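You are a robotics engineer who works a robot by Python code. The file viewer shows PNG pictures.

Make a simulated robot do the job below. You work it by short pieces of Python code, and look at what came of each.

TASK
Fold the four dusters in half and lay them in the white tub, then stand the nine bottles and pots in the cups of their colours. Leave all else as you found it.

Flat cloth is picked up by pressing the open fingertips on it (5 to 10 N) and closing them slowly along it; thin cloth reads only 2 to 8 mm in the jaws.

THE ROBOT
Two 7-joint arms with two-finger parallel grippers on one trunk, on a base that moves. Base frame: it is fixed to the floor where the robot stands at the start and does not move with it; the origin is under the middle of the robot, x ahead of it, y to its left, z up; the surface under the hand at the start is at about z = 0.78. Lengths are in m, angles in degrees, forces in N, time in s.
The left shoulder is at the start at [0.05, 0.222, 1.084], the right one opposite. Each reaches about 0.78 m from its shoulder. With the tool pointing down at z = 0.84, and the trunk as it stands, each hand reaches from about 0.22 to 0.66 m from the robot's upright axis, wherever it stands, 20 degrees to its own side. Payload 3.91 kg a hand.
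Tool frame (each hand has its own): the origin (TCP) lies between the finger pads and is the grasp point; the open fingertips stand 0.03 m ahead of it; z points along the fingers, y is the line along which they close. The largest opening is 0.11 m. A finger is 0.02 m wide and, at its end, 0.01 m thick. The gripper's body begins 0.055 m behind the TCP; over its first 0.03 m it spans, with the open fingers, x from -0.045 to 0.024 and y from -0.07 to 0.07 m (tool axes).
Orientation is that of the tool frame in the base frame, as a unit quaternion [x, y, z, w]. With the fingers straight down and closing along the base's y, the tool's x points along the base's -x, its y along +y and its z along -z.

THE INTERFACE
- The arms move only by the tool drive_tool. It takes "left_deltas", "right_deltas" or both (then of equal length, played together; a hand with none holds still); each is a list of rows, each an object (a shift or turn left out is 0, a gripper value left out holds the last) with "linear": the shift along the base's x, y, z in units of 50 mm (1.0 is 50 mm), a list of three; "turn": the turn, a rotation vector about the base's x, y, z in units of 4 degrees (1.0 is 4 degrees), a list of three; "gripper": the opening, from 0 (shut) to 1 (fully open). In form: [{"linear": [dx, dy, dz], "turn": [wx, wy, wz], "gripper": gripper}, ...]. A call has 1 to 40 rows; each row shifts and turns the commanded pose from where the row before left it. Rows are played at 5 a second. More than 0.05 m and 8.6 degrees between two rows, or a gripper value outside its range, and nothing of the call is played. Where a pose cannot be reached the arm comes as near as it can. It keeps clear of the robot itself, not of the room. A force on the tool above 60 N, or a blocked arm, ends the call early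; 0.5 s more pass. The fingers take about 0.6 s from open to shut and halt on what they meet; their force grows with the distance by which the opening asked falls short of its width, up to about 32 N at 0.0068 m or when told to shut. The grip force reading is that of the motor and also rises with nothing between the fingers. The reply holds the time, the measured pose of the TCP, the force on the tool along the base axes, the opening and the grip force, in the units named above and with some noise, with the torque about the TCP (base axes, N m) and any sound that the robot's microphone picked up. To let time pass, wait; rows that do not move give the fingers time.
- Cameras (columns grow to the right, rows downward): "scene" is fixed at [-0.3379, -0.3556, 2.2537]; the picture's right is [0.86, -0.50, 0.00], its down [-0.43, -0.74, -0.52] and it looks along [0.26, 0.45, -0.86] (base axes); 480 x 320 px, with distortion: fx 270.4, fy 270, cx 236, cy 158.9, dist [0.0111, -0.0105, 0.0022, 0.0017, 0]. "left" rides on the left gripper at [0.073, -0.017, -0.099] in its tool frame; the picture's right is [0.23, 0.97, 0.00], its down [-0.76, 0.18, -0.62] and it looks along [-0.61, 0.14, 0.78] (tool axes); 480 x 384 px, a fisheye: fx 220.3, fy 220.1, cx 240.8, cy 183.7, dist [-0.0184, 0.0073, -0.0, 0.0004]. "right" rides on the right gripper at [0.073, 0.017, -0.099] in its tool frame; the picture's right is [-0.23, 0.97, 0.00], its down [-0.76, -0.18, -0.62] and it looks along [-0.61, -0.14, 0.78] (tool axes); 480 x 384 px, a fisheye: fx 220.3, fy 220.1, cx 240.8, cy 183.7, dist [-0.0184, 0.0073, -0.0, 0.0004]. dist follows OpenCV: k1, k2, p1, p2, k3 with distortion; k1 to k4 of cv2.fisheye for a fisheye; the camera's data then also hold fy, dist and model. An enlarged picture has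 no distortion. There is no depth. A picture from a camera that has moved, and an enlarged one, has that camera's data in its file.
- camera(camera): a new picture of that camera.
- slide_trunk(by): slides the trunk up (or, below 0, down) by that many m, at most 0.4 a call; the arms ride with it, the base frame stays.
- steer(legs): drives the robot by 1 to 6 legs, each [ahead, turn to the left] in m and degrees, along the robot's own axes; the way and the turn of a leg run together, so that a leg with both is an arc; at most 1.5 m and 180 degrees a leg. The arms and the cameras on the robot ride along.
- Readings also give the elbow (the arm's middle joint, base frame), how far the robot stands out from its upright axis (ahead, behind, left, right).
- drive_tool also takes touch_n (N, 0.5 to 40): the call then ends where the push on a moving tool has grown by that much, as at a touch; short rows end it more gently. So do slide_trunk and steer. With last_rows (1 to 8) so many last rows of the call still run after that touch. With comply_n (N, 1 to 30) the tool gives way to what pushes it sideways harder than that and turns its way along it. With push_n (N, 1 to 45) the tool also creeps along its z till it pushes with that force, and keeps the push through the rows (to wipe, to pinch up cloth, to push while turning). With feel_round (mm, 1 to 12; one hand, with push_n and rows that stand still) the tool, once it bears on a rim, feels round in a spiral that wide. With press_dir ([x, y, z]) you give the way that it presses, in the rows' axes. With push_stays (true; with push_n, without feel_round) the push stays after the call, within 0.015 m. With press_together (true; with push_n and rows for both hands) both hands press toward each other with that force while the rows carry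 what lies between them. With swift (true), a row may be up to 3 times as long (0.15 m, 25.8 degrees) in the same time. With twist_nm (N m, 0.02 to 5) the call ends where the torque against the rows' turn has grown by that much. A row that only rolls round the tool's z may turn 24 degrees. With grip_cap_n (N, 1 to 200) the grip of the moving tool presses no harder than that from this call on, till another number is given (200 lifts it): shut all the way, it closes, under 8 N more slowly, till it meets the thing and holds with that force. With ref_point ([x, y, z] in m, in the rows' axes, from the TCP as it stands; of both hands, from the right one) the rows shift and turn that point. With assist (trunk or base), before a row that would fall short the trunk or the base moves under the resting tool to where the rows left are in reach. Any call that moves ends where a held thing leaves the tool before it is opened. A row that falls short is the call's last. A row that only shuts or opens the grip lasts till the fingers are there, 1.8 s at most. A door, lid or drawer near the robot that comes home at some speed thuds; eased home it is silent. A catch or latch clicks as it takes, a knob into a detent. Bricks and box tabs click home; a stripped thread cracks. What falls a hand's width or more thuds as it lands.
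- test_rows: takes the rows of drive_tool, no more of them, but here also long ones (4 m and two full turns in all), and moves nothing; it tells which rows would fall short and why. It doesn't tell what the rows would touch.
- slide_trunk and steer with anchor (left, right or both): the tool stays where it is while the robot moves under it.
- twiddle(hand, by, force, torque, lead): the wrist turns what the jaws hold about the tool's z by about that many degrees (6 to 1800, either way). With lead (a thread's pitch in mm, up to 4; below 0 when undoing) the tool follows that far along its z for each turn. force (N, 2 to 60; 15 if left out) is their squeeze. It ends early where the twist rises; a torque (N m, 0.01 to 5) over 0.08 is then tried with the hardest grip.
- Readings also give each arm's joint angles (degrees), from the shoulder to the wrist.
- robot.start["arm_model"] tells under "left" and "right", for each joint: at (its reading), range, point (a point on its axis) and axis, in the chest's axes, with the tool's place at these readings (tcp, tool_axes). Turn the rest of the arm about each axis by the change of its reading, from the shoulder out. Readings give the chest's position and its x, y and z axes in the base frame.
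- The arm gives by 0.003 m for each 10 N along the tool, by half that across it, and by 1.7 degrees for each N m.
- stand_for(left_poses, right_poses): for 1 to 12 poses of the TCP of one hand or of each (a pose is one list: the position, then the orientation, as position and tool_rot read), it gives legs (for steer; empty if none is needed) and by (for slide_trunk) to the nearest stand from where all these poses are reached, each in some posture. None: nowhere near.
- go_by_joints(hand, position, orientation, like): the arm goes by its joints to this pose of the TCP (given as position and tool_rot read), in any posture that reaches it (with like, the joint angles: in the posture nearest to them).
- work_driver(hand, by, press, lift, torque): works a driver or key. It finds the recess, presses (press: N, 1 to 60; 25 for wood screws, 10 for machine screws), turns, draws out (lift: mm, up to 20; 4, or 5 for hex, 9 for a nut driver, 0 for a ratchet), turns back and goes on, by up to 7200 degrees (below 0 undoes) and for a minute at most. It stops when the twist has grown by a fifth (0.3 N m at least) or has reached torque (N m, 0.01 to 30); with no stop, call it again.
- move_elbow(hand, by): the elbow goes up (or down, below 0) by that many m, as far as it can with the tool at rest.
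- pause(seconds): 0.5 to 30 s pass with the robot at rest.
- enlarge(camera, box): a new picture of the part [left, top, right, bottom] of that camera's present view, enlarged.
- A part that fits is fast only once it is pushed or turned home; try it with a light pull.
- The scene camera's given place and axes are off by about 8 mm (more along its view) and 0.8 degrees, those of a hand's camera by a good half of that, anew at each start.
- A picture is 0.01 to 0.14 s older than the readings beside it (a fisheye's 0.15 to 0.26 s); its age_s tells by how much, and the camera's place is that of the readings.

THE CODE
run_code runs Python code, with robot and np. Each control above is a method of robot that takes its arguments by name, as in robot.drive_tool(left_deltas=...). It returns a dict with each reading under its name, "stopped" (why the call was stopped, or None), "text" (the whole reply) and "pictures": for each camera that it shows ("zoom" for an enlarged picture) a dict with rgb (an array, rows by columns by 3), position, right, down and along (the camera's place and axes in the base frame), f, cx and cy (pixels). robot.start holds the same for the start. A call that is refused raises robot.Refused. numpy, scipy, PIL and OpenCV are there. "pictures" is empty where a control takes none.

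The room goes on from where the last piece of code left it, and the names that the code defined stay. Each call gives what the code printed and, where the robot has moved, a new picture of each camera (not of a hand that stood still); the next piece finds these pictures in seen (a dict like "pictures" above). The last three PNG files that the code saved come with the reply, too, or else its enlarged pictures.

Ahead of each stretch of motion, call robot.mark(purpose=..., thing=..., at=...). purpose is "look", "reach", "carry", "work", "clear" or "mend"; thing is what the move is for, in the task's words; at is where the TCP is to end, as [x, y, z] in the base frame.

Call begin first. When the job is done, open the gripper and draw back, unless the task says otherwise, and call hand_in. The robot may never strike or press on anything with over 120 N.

Request:
begin()

```text
The code runs in /workdir/runs/start0.
time: 0.0
left_position: [0.3328, 0.3249, 0.9945]
left_tool_rot: [-0.001, 1.0, 0.0, 0.001]
left_force: [0.0, 0.0, 0.0]
left_wrist_torque: [0.0, 0.0, 0.0]
left_grip_width: 0.11
left_grip_force: 0.1
left_joint angles: [-9.4, 118.7, 16.6, 122.5, 117.0, -79.7, 36.8]
left_elbow: [0.093, 0.481, 1.227]
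right_position: [0.3414, -0.0193, 0.9941]
right_tool_rot: [0.002, 1.0, 0.0, 0.0]
right_force: [0.0, 0.0, 0.0]
right_wrist_torque: [0.0, 0.0, 0.0]
right_grip_width: 0.11
right_grip_force: 0.1
right_joint angles: [98.1, 19.4, -78.8, 110.0, -77.9, 100.2, -87.4]
right_elbow: [0.334, -0.303, 1.129]
trunk travel left (down, up): [-0.326, 0.156]
robot x, y, heading: [0.0013, -0.0024, -0.1]
stands out: [0.4, 0.29, 0.56, 0.36]
chest position: [0.0, 0.0, 1.0843]
chest axes: [[1.0, 0.0, 0.0], [0.0, 1.0, 0.0], [0.0, 0.0, 1.0]]
at 0 s; pictures: scene, right, left
```

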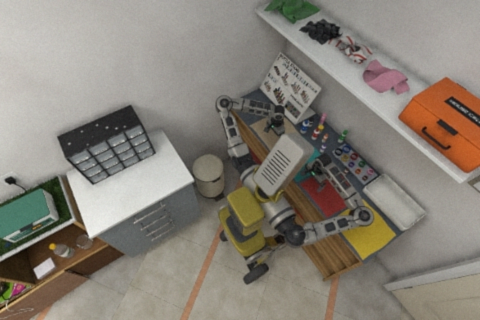

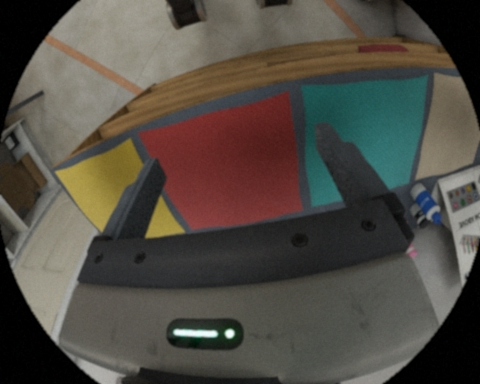

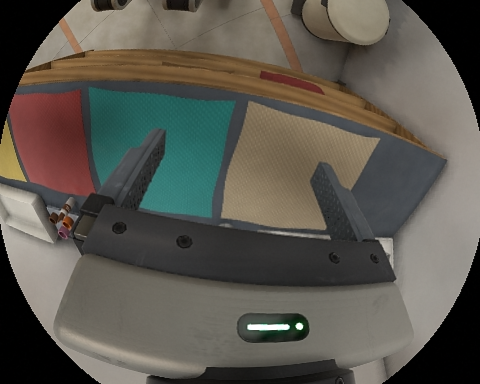

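```python
from PIL import Image
import cv2, os
print(robot.start.keys())
print(robot.start['arm_model'])
for k,v in robot.start['pictures'].items():
    print(k,{a:b for a,b in v.items() if a!='rgb'})
r=robot.enlarge(camera='scene',box=[230,40,440,290]); print(r['text']); 
Z1=r['pictures']['zoom']; print({a:b for a,b in Z1.items() if a!='rgb'}, Z1['rgb'].shape)
r=robot.enlarge(camera='scene',box=[290,105,390,195]); Z2=r['pictures']['zoom']
r=robot.enlarge(camera='scene',box=[335,160,435,270]); Z3=r['pictures']['zoom']
```

```text
dict_keys(['stopped', 'text', 'time', 'left_position', 'left_tool_rot', 'left_force', 'left_wrist_torque', 'left_grip_width', 'left_grip_force', 'left_joint angles', 'left_elbow', 'right_position', 'right_tool_rot', 'right_force', 'right_wrist_torque', 'right_grip_width', 'right_grip_force', 'right_joint angles', 'right_elbow', 'trunk travel left (down, up)', 'robot x, y, heading', 'stands out', 'chest position', 'chest axes', 'pictures', 'arm_model'])
{'left': {'at': [-9.44, 118.68, 16.59, 122.49, 117.02, -79.67, 36.76], 'range': [[-66.0, 170.0], [-23.0, 147.0], [-147.0, 147.0], [2.0, 144.0], [-164.0, 164.0], [-115.0, 115.0], [-172.0, 172.0]], 'point': [[0.05, 0.1578, 0.0], [0.05, 0.2222, 0.0], [0.057, 0.3006, 0.0423], [0.0931, 0.4806, 0.1427], [0.1779, 0.4399, 0.1352], [0.3325, 0.3249, 0.1003], [0.3326, 0.3249, 0.0453]], 'axis': [[0.0, -1.0, 0.0], [0.9865, 0.0, -0.164], [-0.0787, -0.8774, -0.4733], [0.1438, 0.4599, -0.8763], [-0.7899, 0.5868, 0.1783], [-0.5965, -0.8026, -0.0007], [-0.0012, 0.0, 1.0]], 'slides': [False, False, False, False, False, False, False], 'tcp': [0.3328, 0.3249, -0.0897], 'tool_axes': [[-1.0, -0.0025, -0.0012], [-0.0025, 1.0, 0.0], [0.0012, 0.0, -1.0]]}, 'right': {'at': [98.12, 19.4, -78.82, 110.0, -77.93, 100.25, -87.4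], 'range': [[-66.0, 170.0], [-23.0, 147.0], [-147.0, 147.0], [2.0, 144.0], [-164.0, 164.0], [-115.0, 115.0], [-172.0, 172.0]], 'point': [[0.05, -0.1578, 0.0], [0.05, -0.2222, 0.0], [0.1334, -0.2519, 0.0119], [0.3338, -0.3026, 0.0444], [0.3495, -0.2119, 0.0649], [0.3413, -0.0193, 0.0998], [0.3413, -0.0193, 0.0448]], 'axis': [[0.0, -1.0, 0.0], [0.1412, 0.0, -0.99], [0.9338, -0.3321, 0.1332], [-0.2023, -0.1828, 0.9621], [-0.042, 0.9831, 0.178], [-0.9991, -0.0425, -0.0008], [0.0008, 0.0002, -1.0]], 'slides': [False, False, False, False, False, False, False], 'tcp': [0.3414, -0.0193, -0.0902], 'tool_axes': [[-1.0, 0.0029, -0.0008], [0.0029, 1.0, 0.0002], [0.0008, 0.0002, -1.0]]}}
scene {'position': array([-0.3379, -0.3556,  2.2537]), 'right': array([ 0.8638, -0.5038,  0.    ]), 'down': array([-0.4312, -0.7393, -0.5172]), 'along': array([ 0.2606,  0.4468, -0.8558]), 'f': 270.4, 'cx': 236.0, 'cy': 158.9, 'fy': 270.0, 'dist': array([ 0.0111, -0.0105,  0.0022,  0.0017,  0.    ]), 'model': 'radial', 'age_s': 0.052}
right {'position': array([ 0.269 , -0.0019,  1.0931]), 'right': array([2.317e-01, 9.728e-01, 7.000e-04]), 'down': array([ 0.7601, -0.1815,  0.624 ]), 'along': array([ 0.6071, -0.1442, -0.7814]), 'f': 220.3, 'cx': 240.8, 'cy': 183.7, 'fy': 220.1, 'dist': array([-0.0184,  0.0073, -0.    ,  0.0004]), 'model': 'fisheye', 'age_s': 0.182}
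left {'position': array([0.2587, 0.3077, 1.0937]), 'right': array([-2.280e-01,  9.737e-01, -2.000e-04]), 'down': array([0.7603, 0.1782, 0.6246]), 'along': array([ 0.6083,  0.1423, -0.7809]), 'f': 220.3, 'cx': 240.8, 'cy': 183.7, 'fy': 220.1, 'dist': array([-0.0184,  0.0073, -0.    ,  0.0004]), 'model': 'fisheye', 'age_s': 0.236}
1.28 times; it has an f, cx and cy of its own
{'position': array([-0.3379, -0.3556,  2.2537]), 'right': array([ 0.8638, -0.5038,  0.    ]), 'down': array([-0.4312, -0.7393, -0.5172]), 'along': array([ 0.2606,  0.4468, -0.8558]), 'f': 346.3, 'cx': 165.9, 'cy': 152.6, 'age_s': 0.052} (320, 480, 3)
at 0 s; pictures: 002_zoom.png, 003_zoom.png, 004_zoom.png
```

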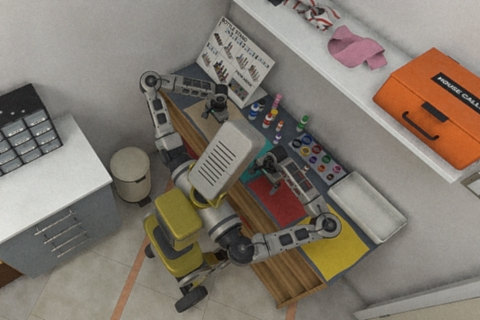

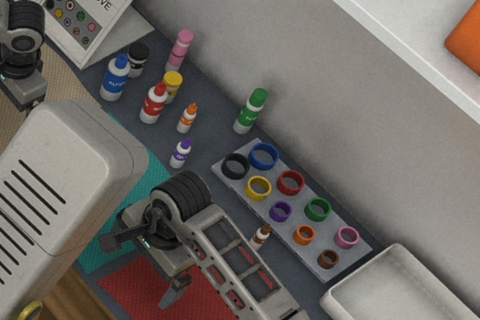

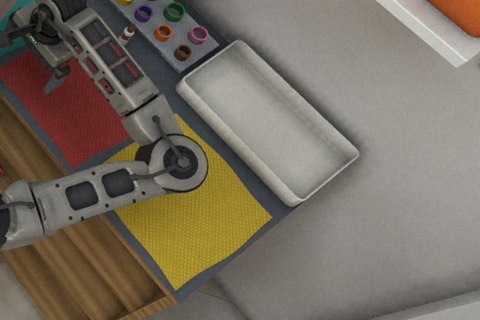

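```python
r=robot.enlarge(camera='scene',box=[250,45,330,130]); Z4=r['pictures']['zoom']
r=robot.enlarge(camera='scene',box=[294,108,364,162]); Z5=r['pictures']['zoom']
r=robot.enlarge(camera='scene',box=[324,138,390,192]); Z6=r['pictures']['zoom']
```

```text
at 0 s; pictures: 005_zoom.png, 006_zoom.png, 007_zoom.png
```

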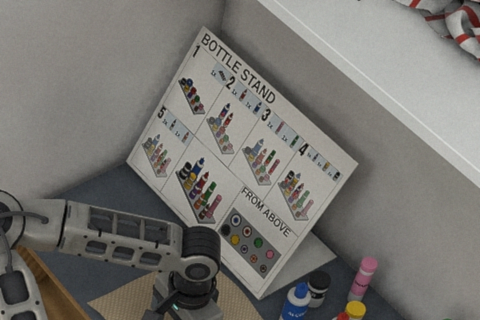

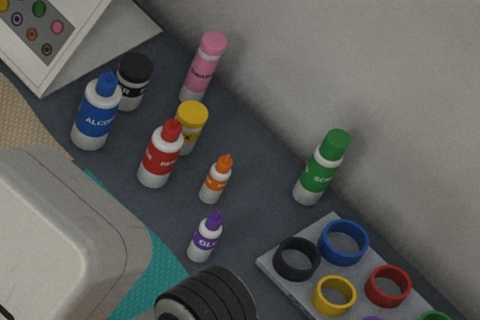

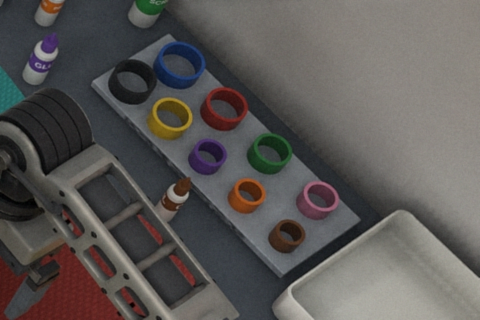

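```python
from scipy.spatial.transform import Rotation as R
def cam_R(c): return np.array([c['right'],c['down'],c['along']],float)
def project(c,P):
    P=np.asarray(P,float); Q=(P-c['position'])@cam_R(c).T
    x=Q[...,0]/Q[...,2]; y=Q[...,1]/Q[...,2]
    m=c.get('model'); fx=c['f']; fy=c.get('fy',fx)
    if m=='fisheye':
        rr=np.hypot(Q[...,0],Q[...,1]); th=np.arctan2(rr,Q[...,2]); k=c['dist']
        td=th*(1+k[0]*th**2+k[1]*th**4+k[2]*th**6+k[3]*th**8)
        x=Q[...,0]/np.maximum(rr,1e-9)*td; y=Q[...,1]/np.maximum(rr,1e-9)*td
    elif m=='radial':
        k1,k2,p1,p2,k3=c['dist']; r2=x*x+y*y; s=1+k1*r2+k2*r2**2+k3*r2**3
        x,y=x*s+2*p1*x*y+p2*(r2+2*x*x), y*s+p1*(r2+2*y*y)+2*p2*x*y
    return np.stack([fx*x+c['cx'],fy*y+c['cy']],-1)
def ray(c,u,v):
    m=c.get('model'); fx=c['f']; fy=c.get('fy',fx)
    x=(u-c['cx'])/fx; y=(v-c['cy'])/fy
    if m=='fisheye':
        td=np.hypot(x,y); th=td; k=c['dist']
        for _ in range(20): th=td/(1+k[0]*th**2+k[1]*th**4+k[2]*th**6+k[3]*th**8)
        d=np.array([np.sin(th)*x/max(td,1e-9),np.sin(th)*y/max(td,1e-9),np.cos(th)])
    elif m=='radial':
        K=np.array([[fx,0,c['cx']],[0,fy,c['cy']],[0,0,1]])
        p=cv2.undistortPoints(np.array([[[u,v]]],float),K,np.array(c['dist']))[0,0]
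        d=np.array([p[0],p[1],1])
    else: d=np.array([x,y,1.])
    d=d@cam_R(c); return d/np.linalg.norm(d)
def hit(c,u,v,z=0.78):
    d=ray(c,u,v); return c['position']+d*(z-c['position'][2])/d[2]
def tri(obs):
    A=np.zeros((3,3));b=np.zeros(3)
    for c,u,v in obs:
        d=ray(c,u,v); M=np.eye(3)-np.outer(d,d); A+=M; b+=M@c['position']
    P=np.linalg.solve(A,b)
    return P,[np.round(np.linalg.norm(np.cross(ray(c,u,v),P-c['position'])),4) for c,u,v in obs]
def top(c,x0,x1,y0,y1,z=0.78,s=1000,grid=0.05,name=None):
    # picture: up = +x, left = +y
    H=int((x1-x0)*s);W=int((y1-y0)*s)
    X=x1-(np.arange(H)+.5)/s; Y=y1-(np.arange(W)+.5)/s
    XX,YY=np.meshgrid(X,Y,indexing='ij')
    uv=project(c,np.stack([XX,YY,np.full_like(XX,z)],-1)).astype(np.float32)
    im=cv2.remap(np.ascontiguousarray(c['rgb']),uv[...,0],uv[...,1],cv2.INTER_CUBIC)
    if grid:
        ov=im.copy()
        for x in np.arange(np.ceil(x0/grid)*grid,x1,grid):
            r_=int((x1-x)*s); cv2.line(ov,(0,r_),(W,r_),(255,255,255),1); cv2.putText(im,'%.2f'%x,(2,r_-2),0,0.38,(0,255,255),1); cv2.putText(ov,'%.2f'%x,(2,r_-2),0,0.38,(0,255,255),1)
        for y in np.arange(np.ceil(y0/grid)*grid,y1,grid):
            c_=int((y1-y)*s); cv2.line(ov,(c_,0),(c_,H),(255,255,255),1); cv2.putText(im,'%.2f'%y,(c_+2,12),0,0.38,(0,255,255),1); cv2.putText(ov,'%.2f'%y,(c_+2,12),0,0.38,(0,255,255),1)
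        im=cv2.addWeighted(im,0.7,ov,0.3,0)
    if name: Image.fromarray(im).save(name)
    return im
S0=robot.start['pictures']
top(S0['scene'],0.1,0.85,-0.7,0.75,s=900,name='t_scene.png')
top(S0['left'],0.1,0.85,-0.7,0.75,s=900,name='t_left.png')
top(S0['right'],0.1,0.85,-0.7,0.75,s=900,name='t_right.png')
```

```text
at 0 s; pictures: t_scene.png, t_left.png, t_right.png
```

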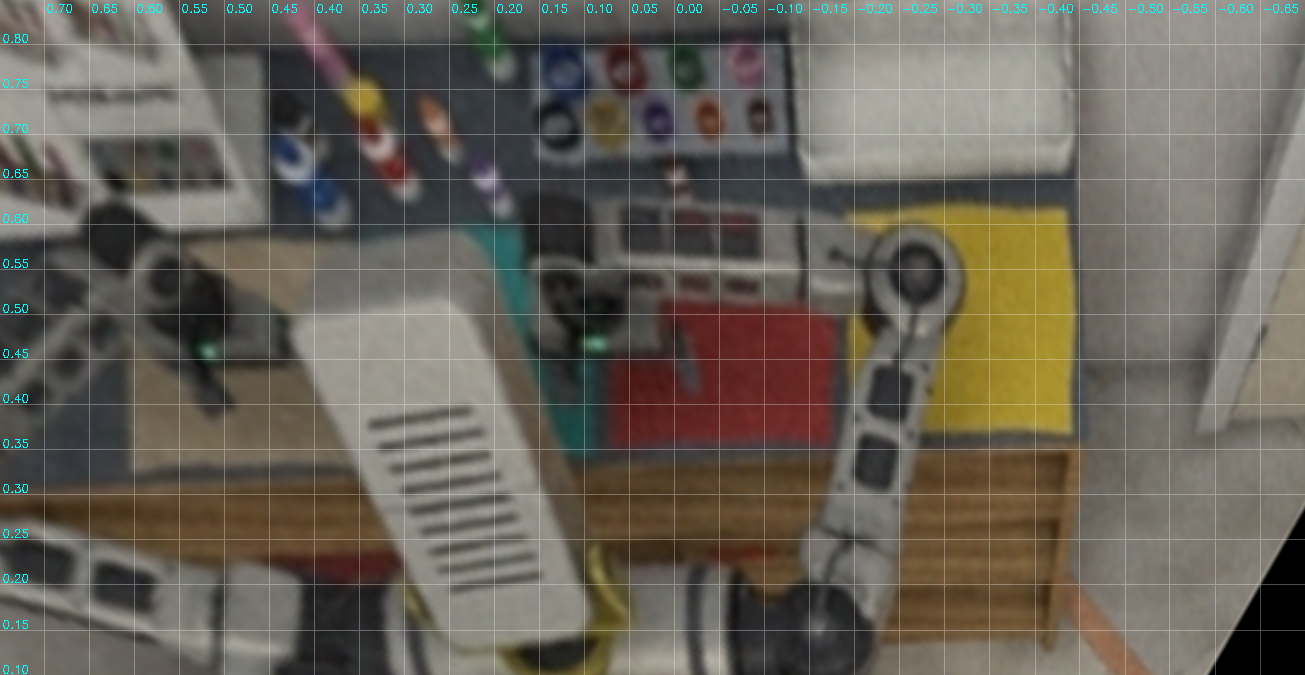

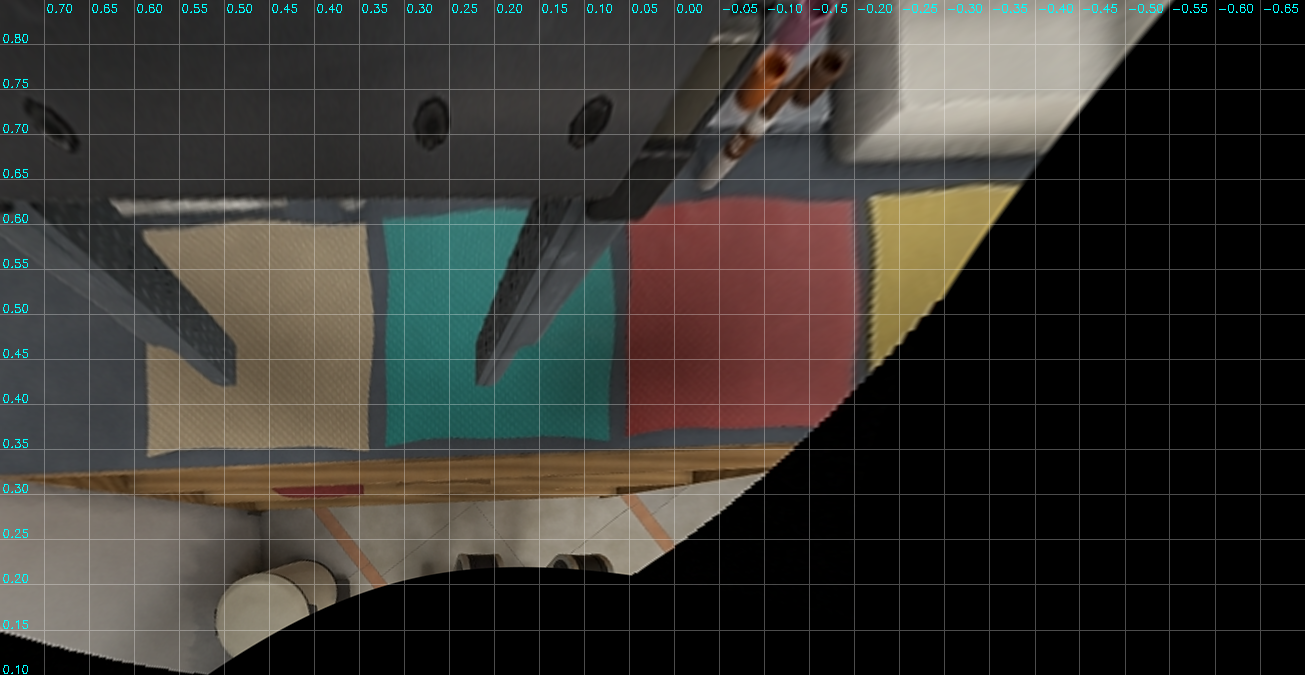

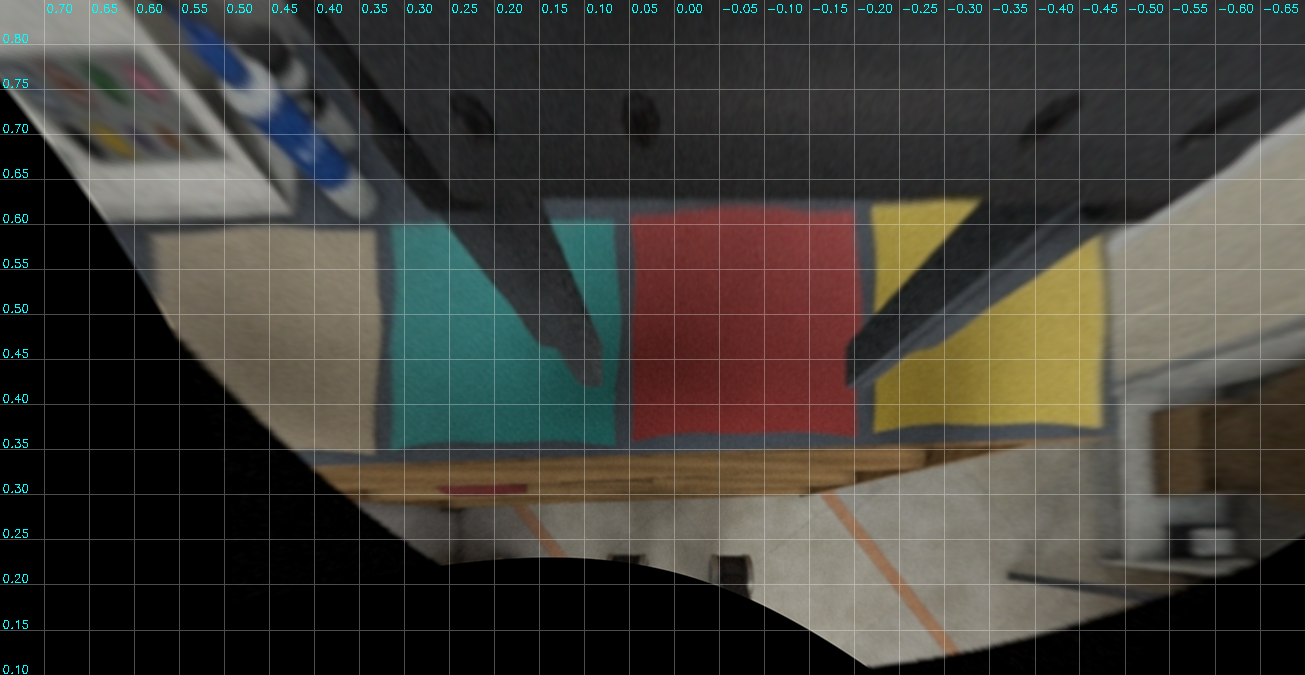

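```python
r=robot.enlarge(camera='scene',box=[205,170,345,300]); Z7=r['pictures']['zoom']
r=robot.enlarge(camera='left',box=[70,0,330,110]); Z8=r['pictures']['zoom']
r=robot.enlarge(camera='right',box=[120,0,380,110]); Z9=r['pictures']['zoom']
for z in (0.0,0.05,0.1):
  print(z,[np.round(hit(S0['right'],u,v,z),3) for u,v in [(190,24),(275,6)]],[np.round(hit(S0['left'],u,v,z),3) for u,v in [(108,10),(180,10)]])
```

```text
0.0 [array([ 0.14 , -0.213,  0.   ]), array([0.148, 0.187, 0.   ])] [array([ 0.172, -0.399,  0.   ]), array([ 0.172, -0.002,  0.   ])]
0.05 [array([ 0.146, -0.203,  0.05 ]), array([0.153, 0.179, 0.05 ])] [array([ 0.176, -0.367,  0.05 ]), array([0.176, 0.013, 0.05 ])]
0.1 [array([ 0.152, -0.194,  0.1  ]), array([0.159, 0.17 , 0.1  ])] [array([ 0.18 , -0.335,  0.1  ]), array([0.18 , 0.027, 0.1  ])]
at 0 s; pictures: 008_zoom.png, 009_zoom.png, 010_zoom.png
```

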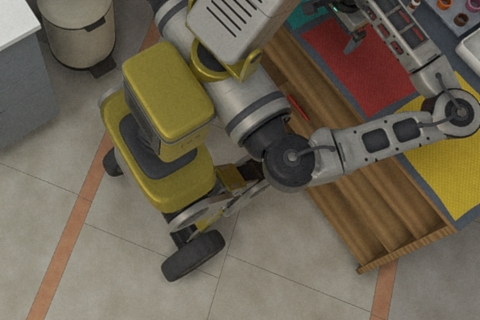

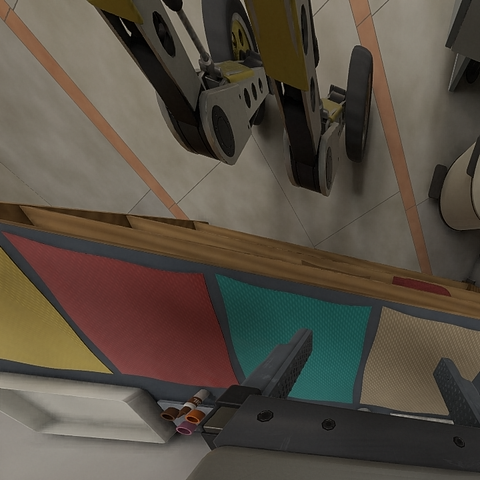

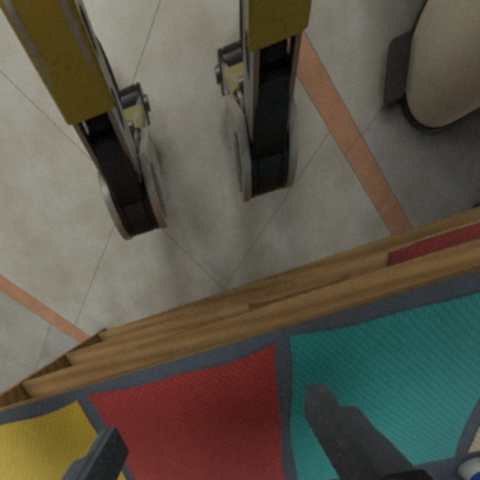

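```python
for Z in (Z8,Z9): print({a:b for a,b in Z.items() if a!='rgb'})
print('knee R',tri([(Z8,212,158),(Z9,143,232)]))
print('knee L',tri([(Z8,310,190),(Z9,268,194)]))
print('bench foot',hit(Z7,360,272,0.0), hit(Z7,455,230,0.78), hit(Z9,103,330,0), hit(Z8,205,222,0))
print('wheel',hit(Z7,195,257,0.1),hit(Z7,222,238,0.1),hit(Z7,165,275,0.1))
print('bin',hit(Z7,80,20,0.25),hit(Z7,100,68,0.02))
print('teal near right',tri([(Z8,216,274),(Z9,290,335)]))
print('red near left',tri([(Z8,203,274),(Z9,276,346)]))
print('red near right',tri([(Z8,3,233),(Z9,90,394)]))
def big(c,name,box=None,s=3):
    im=c['rgb']
    if box: im=im[box[1]:box[3],box[0]:box[2]]
    Image.fromarray(cv2.resize(im,None,fx=s,fy=s,interpolation=cv2.INTER_CUBIC)).save(name)
r=robot.enlarge(camera='scene',box=[262,52,322,105]); big(r['pictures']['zoom'],'sheet.png',s=2.5)
r=robot.enlarge(camera='left',box=[0,170,100,260]); Za=r['pictures']['zoom']; big(Za,'a.png',s=2)
r=robot.enlarge(camera='right',box=[395,150,480,280]); Zb=r['pictures']['zoom']; big(Zb,'b.png',s=2)
```

```text
{'position': array([0.2587, 0.3077, 1.0937]), 'right': array([-2.280e-01,  9.737e-01, -2.000e-04]), 'down': array([0.7603, 0.1782, 0.6246]), 'along': array([ 0.6083,  0.1423, -0.7809]), 'f': 175.3, 'cx': 375.6, 'cy': 375.6, 'age_s': 0.236}
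{'position': array([ 0.269 , -0.0019,  1.0931]), 'right': array([2.317e-01, 9.728e-01, 7.000e-04]), 'down': array([ 0.7601, -0.1815,  0.624 ]), 'along': array([ 0.6071, -0.1442, -0.7814]), 'f': 246.7, 'cx': 215.2, 'cy': 457.6, 'age_s': 0.182}
knee R (array([ 0.19614424, -0.13676313,  0.39536801]), [np.float64(0.0075), np.float64(0.0075)])
knee L (array([0.20228129, 0.11713245, 0.4261879 ]), [np.float64(0.0049), np.float64(0.0049)])
bench foot [ 0.38069782 -0.45327601  0.        ] [ 0.35600445 -0.45660138  0.78      ] [ 0.37645992 -0.48958406  0.        ] [ 0.39376903 -0.48411575  0.        ]
wheel [-0.05159467 -0.1675463   0.1       ] [ 0.04814898 -0.16358915  0.1       ] [-0.15490453 -0.16460584  0.1       ]
bin [-0.00714134  0.6392425   0.25      ] [0.00376807 0.54514146 0.02      ]
teal near right (array([0.36079704, 0.06944857, 0.77174578]), [np.float64(0.0034), np.float64(0.0034)])
red near left (array([0.36647555, 0.05139929, 0.7748694 ]), [np.float64(0.0015), np.float64(0.0015)])
red near right (array([ 0.3714517 , -0.20073003,  0.77668786]), [np.float64(0.0037), np.float64(0.0037)])
at 0 s; pictures: sheet.png, a.png, b.png
```

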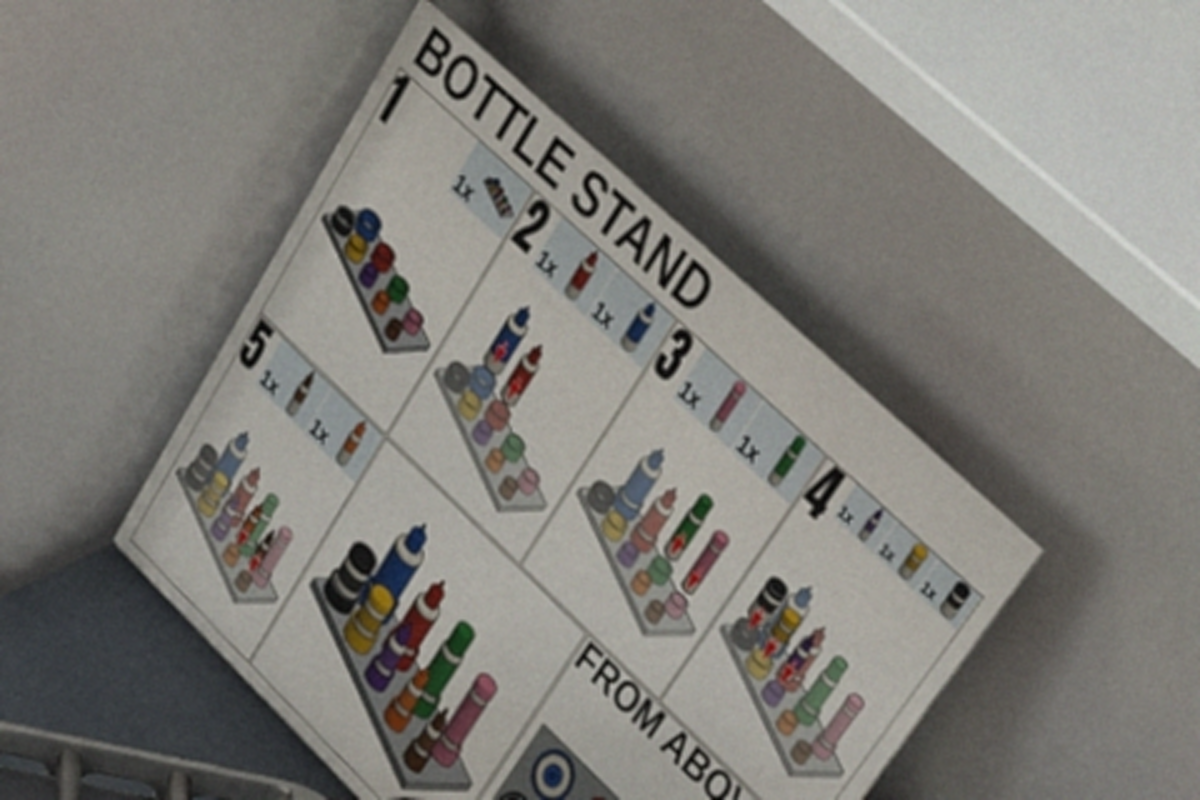

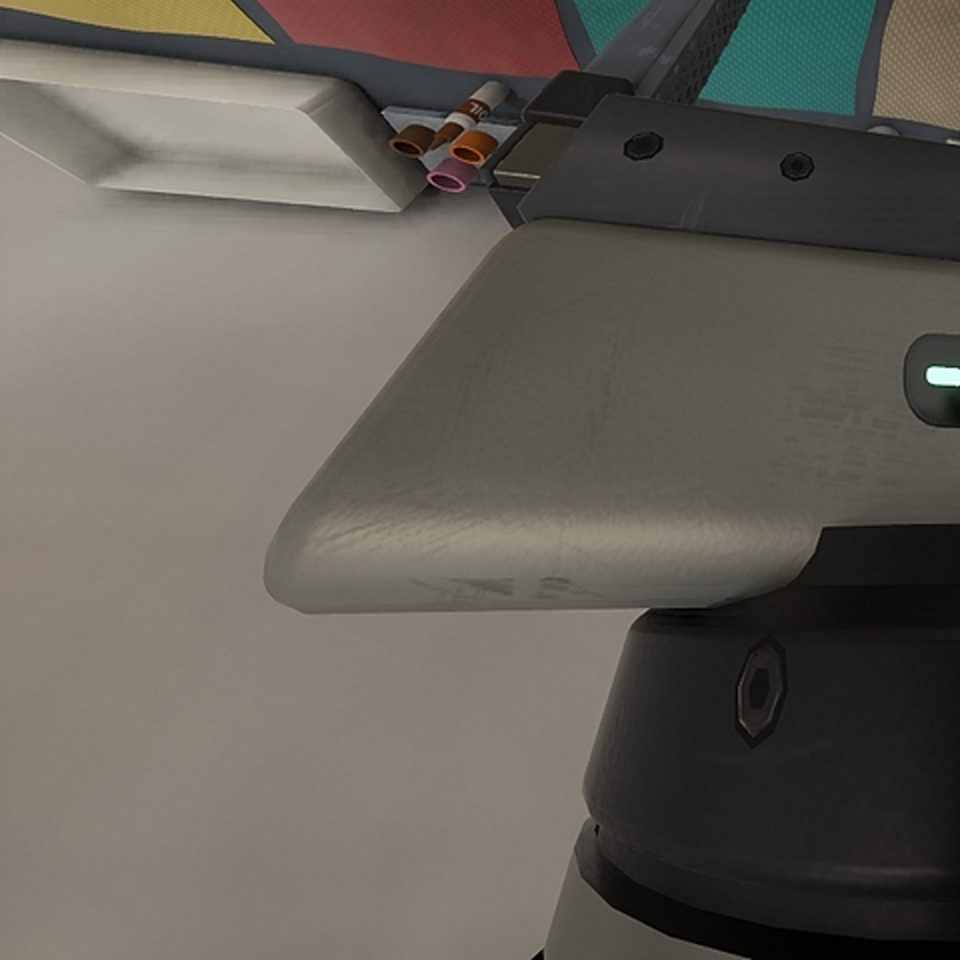

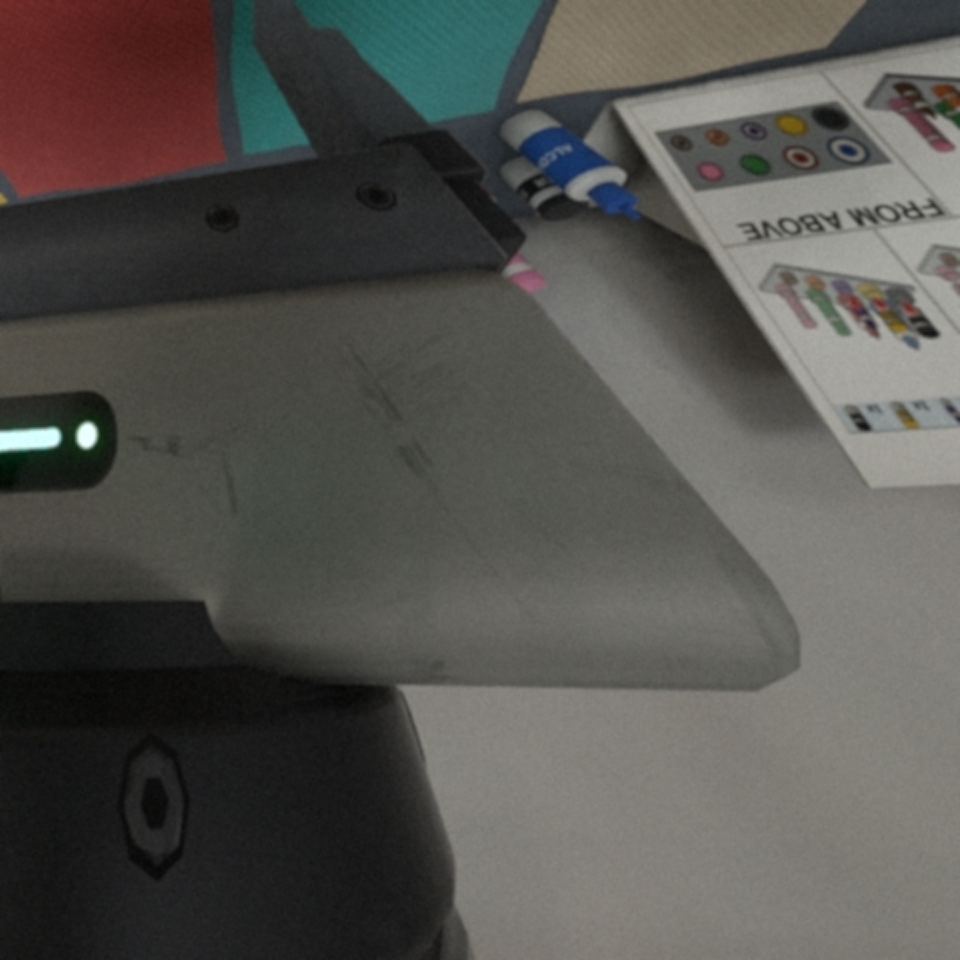

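```python
def zoom(cam,box):
    return robot.enlarge(camera=cam,box=[int(round(b)) for b in box])['pictures']['zoom']
Lb=zoom('left',[205,90,395,240]); Lt=zoom('left',[75,75,250,225]); Lr=zoom('left',[0,70,130,250])
Rr=zoom('right',[130,80,320,245]); Ry=zoom('right',[45,120,200,250]); Rt=zoom('right',[295,60,480,220])
top(Lb,0.31,0.64,0.30,0.63,s=2400,name='a.png',grid=0.025)
big(Lr,'b.png',s=2)
St=zoom('scene',[358,168,430,238]); big(St,'c.png',s=2.5)
```

```text
at 0 s; pictures: a.png, b.png, c.png
```

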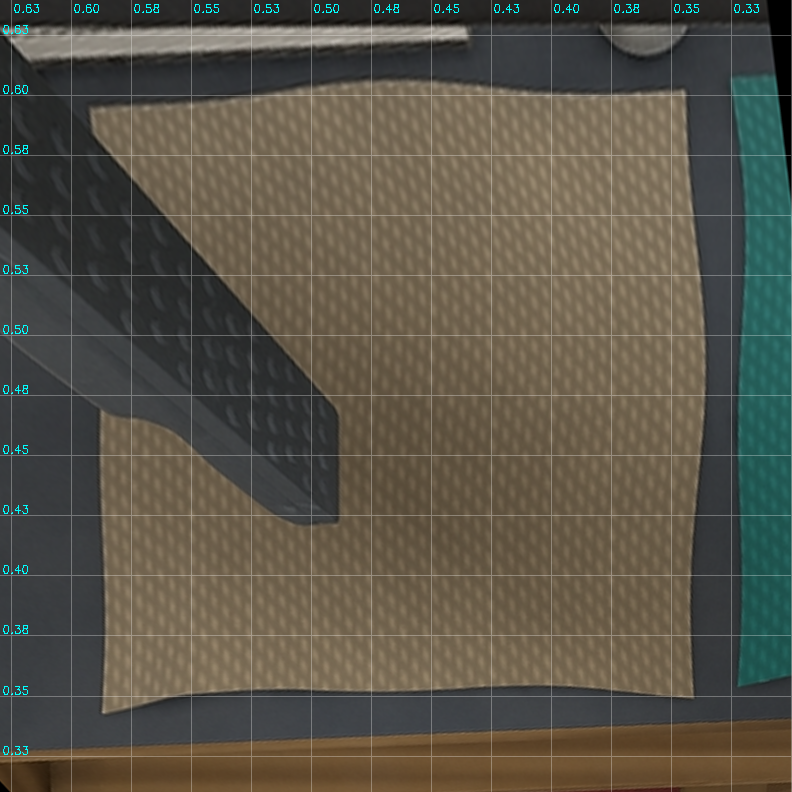

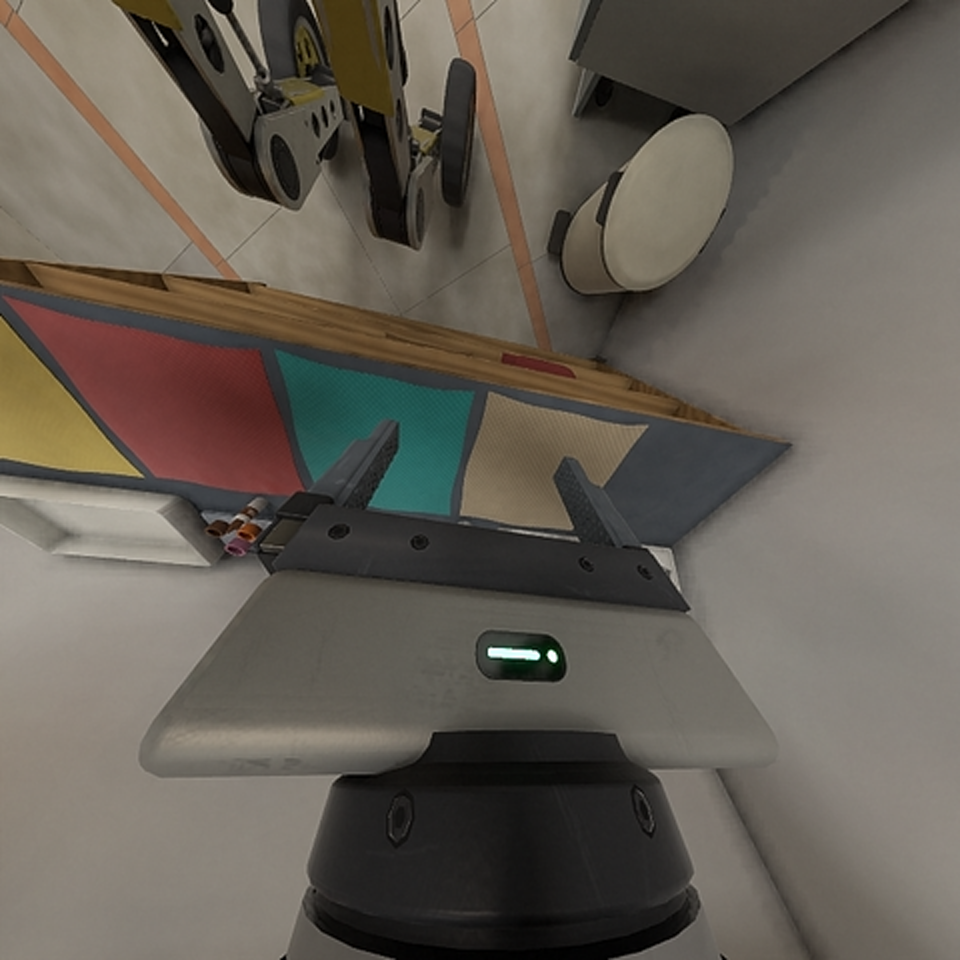

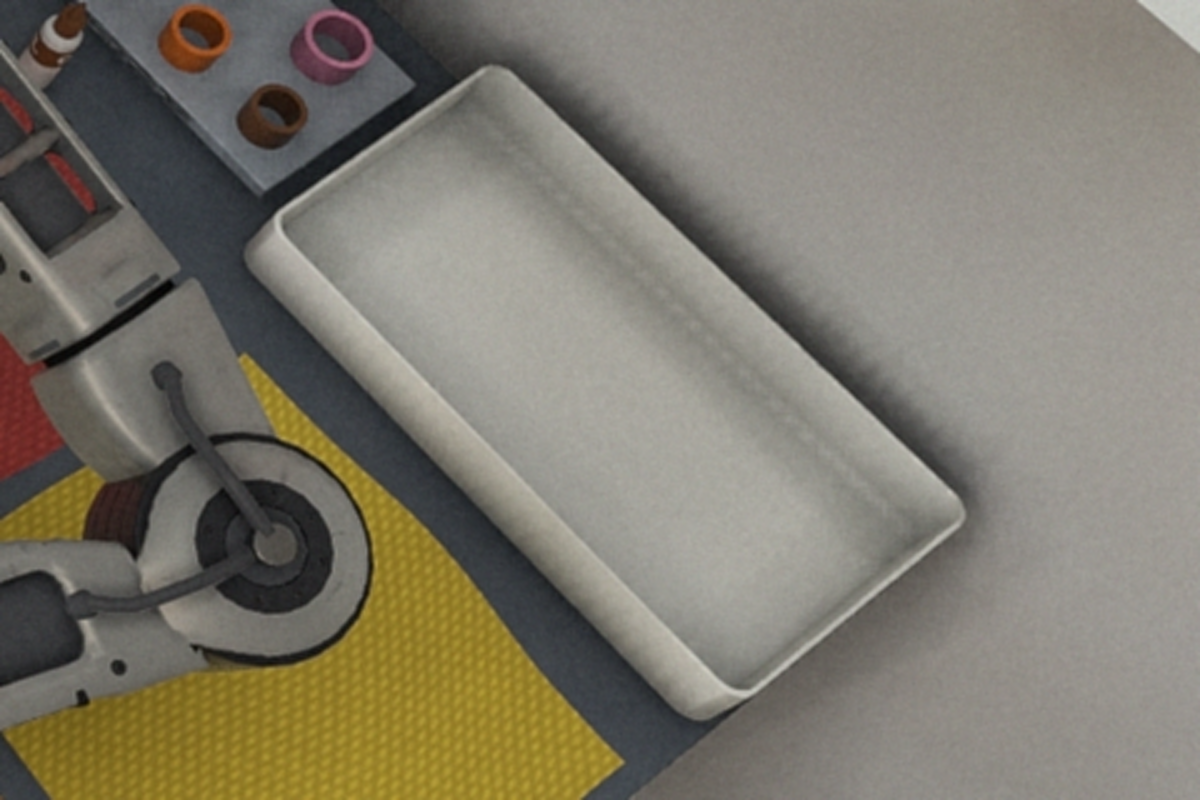

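```python
def topmulti(cs,x0,x1,y0,y1,z=0.78,s=1000,grid=0.05,name=None):
    H=int((x1-x0)*s);W=int((y1-y0)*s)
    X=x1-(np.arange(H)+.5)/s; Y=y1-(np.arange(W)+.5)/s
    XX,YY=np.meshgrid(X,Y,indexing='ij'); P=np.stack([XX,YY,np.full_like(XX,z)],-1)
    out=np.zeros((H,W,3),np.uint8)
    for c in cs:
        uv=project(c,P).astype(np.float32); h,w=c['rgb'].shape[:2]
        ok=(uv[...,0]>1)&(uv[...,0]<w-2)&(uv[...,1]>1)&(uv[...,1]<h-2)&(((P-c['position'])@c['along']>0)|(c.get('model')=='fisheye'))
        im=cv2.remap(np.ascontiguousarray(c['rgb']),uv[...,0],uv[...,1],cv2.INTER_CUBIC)
        out[ok]=im[ok]
    if grid:
        ov=out.copy()
        for x in np.arange(np.ceil(x0/grid)*grid,x1,grid):
            r_=int((x1-x)*s); cv2.line(ov,(0,r_),(W,r_),(255,255,255),1)
            for o in (ov,out): cv2.putText(o,'%.3g'%round(x,3),(2,r_-2),0,0.38,(0,255,255),1)
        for y in np.arange(np.ceil(y0/grid)*grid,y1,grid):
            c_=int((y1-y)*s); cv2.line(ov,(c_,0),(c_,H),(255,255,255),1)
            for o in (ov,out): cv2.putText(o,'%.3g'%round(y,3),(c_+2,12),0,0.38,(0,255,255),1)
        out=cv2.addWeighted(out,0.8,ov,0.2,0)
    if name: Image.fromarray(out).save(name)
    return out
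def tiles(cam,box,step=80):
    out=[]
    for u in range(box[0],box[2],step-10):
        for v in range(box[1],box[3],step-10):
            try: out.append(zoom(cam,[u,v,min(u+step,480),min(v+step,384 if cam!='scene' else 320)]))
            except robot.Refused as e: pass
    return out
TL=tiles('left',[0,70,400,250],100); TR=tiles('right',[40,60,470,250],100); TS=tiles('scene',[230,100,430,270],70)
for T,c,n in ((TL,'left','a.png'),(TR,'right','b.png'),(TS,'scene','c.png')):
    topmulti([S0[c]]+T,0.30,0.85,-0.52,0.63,s=1500,name=n)
```

```text
at 0 s; pictures: a.png, b.png, c.png
```

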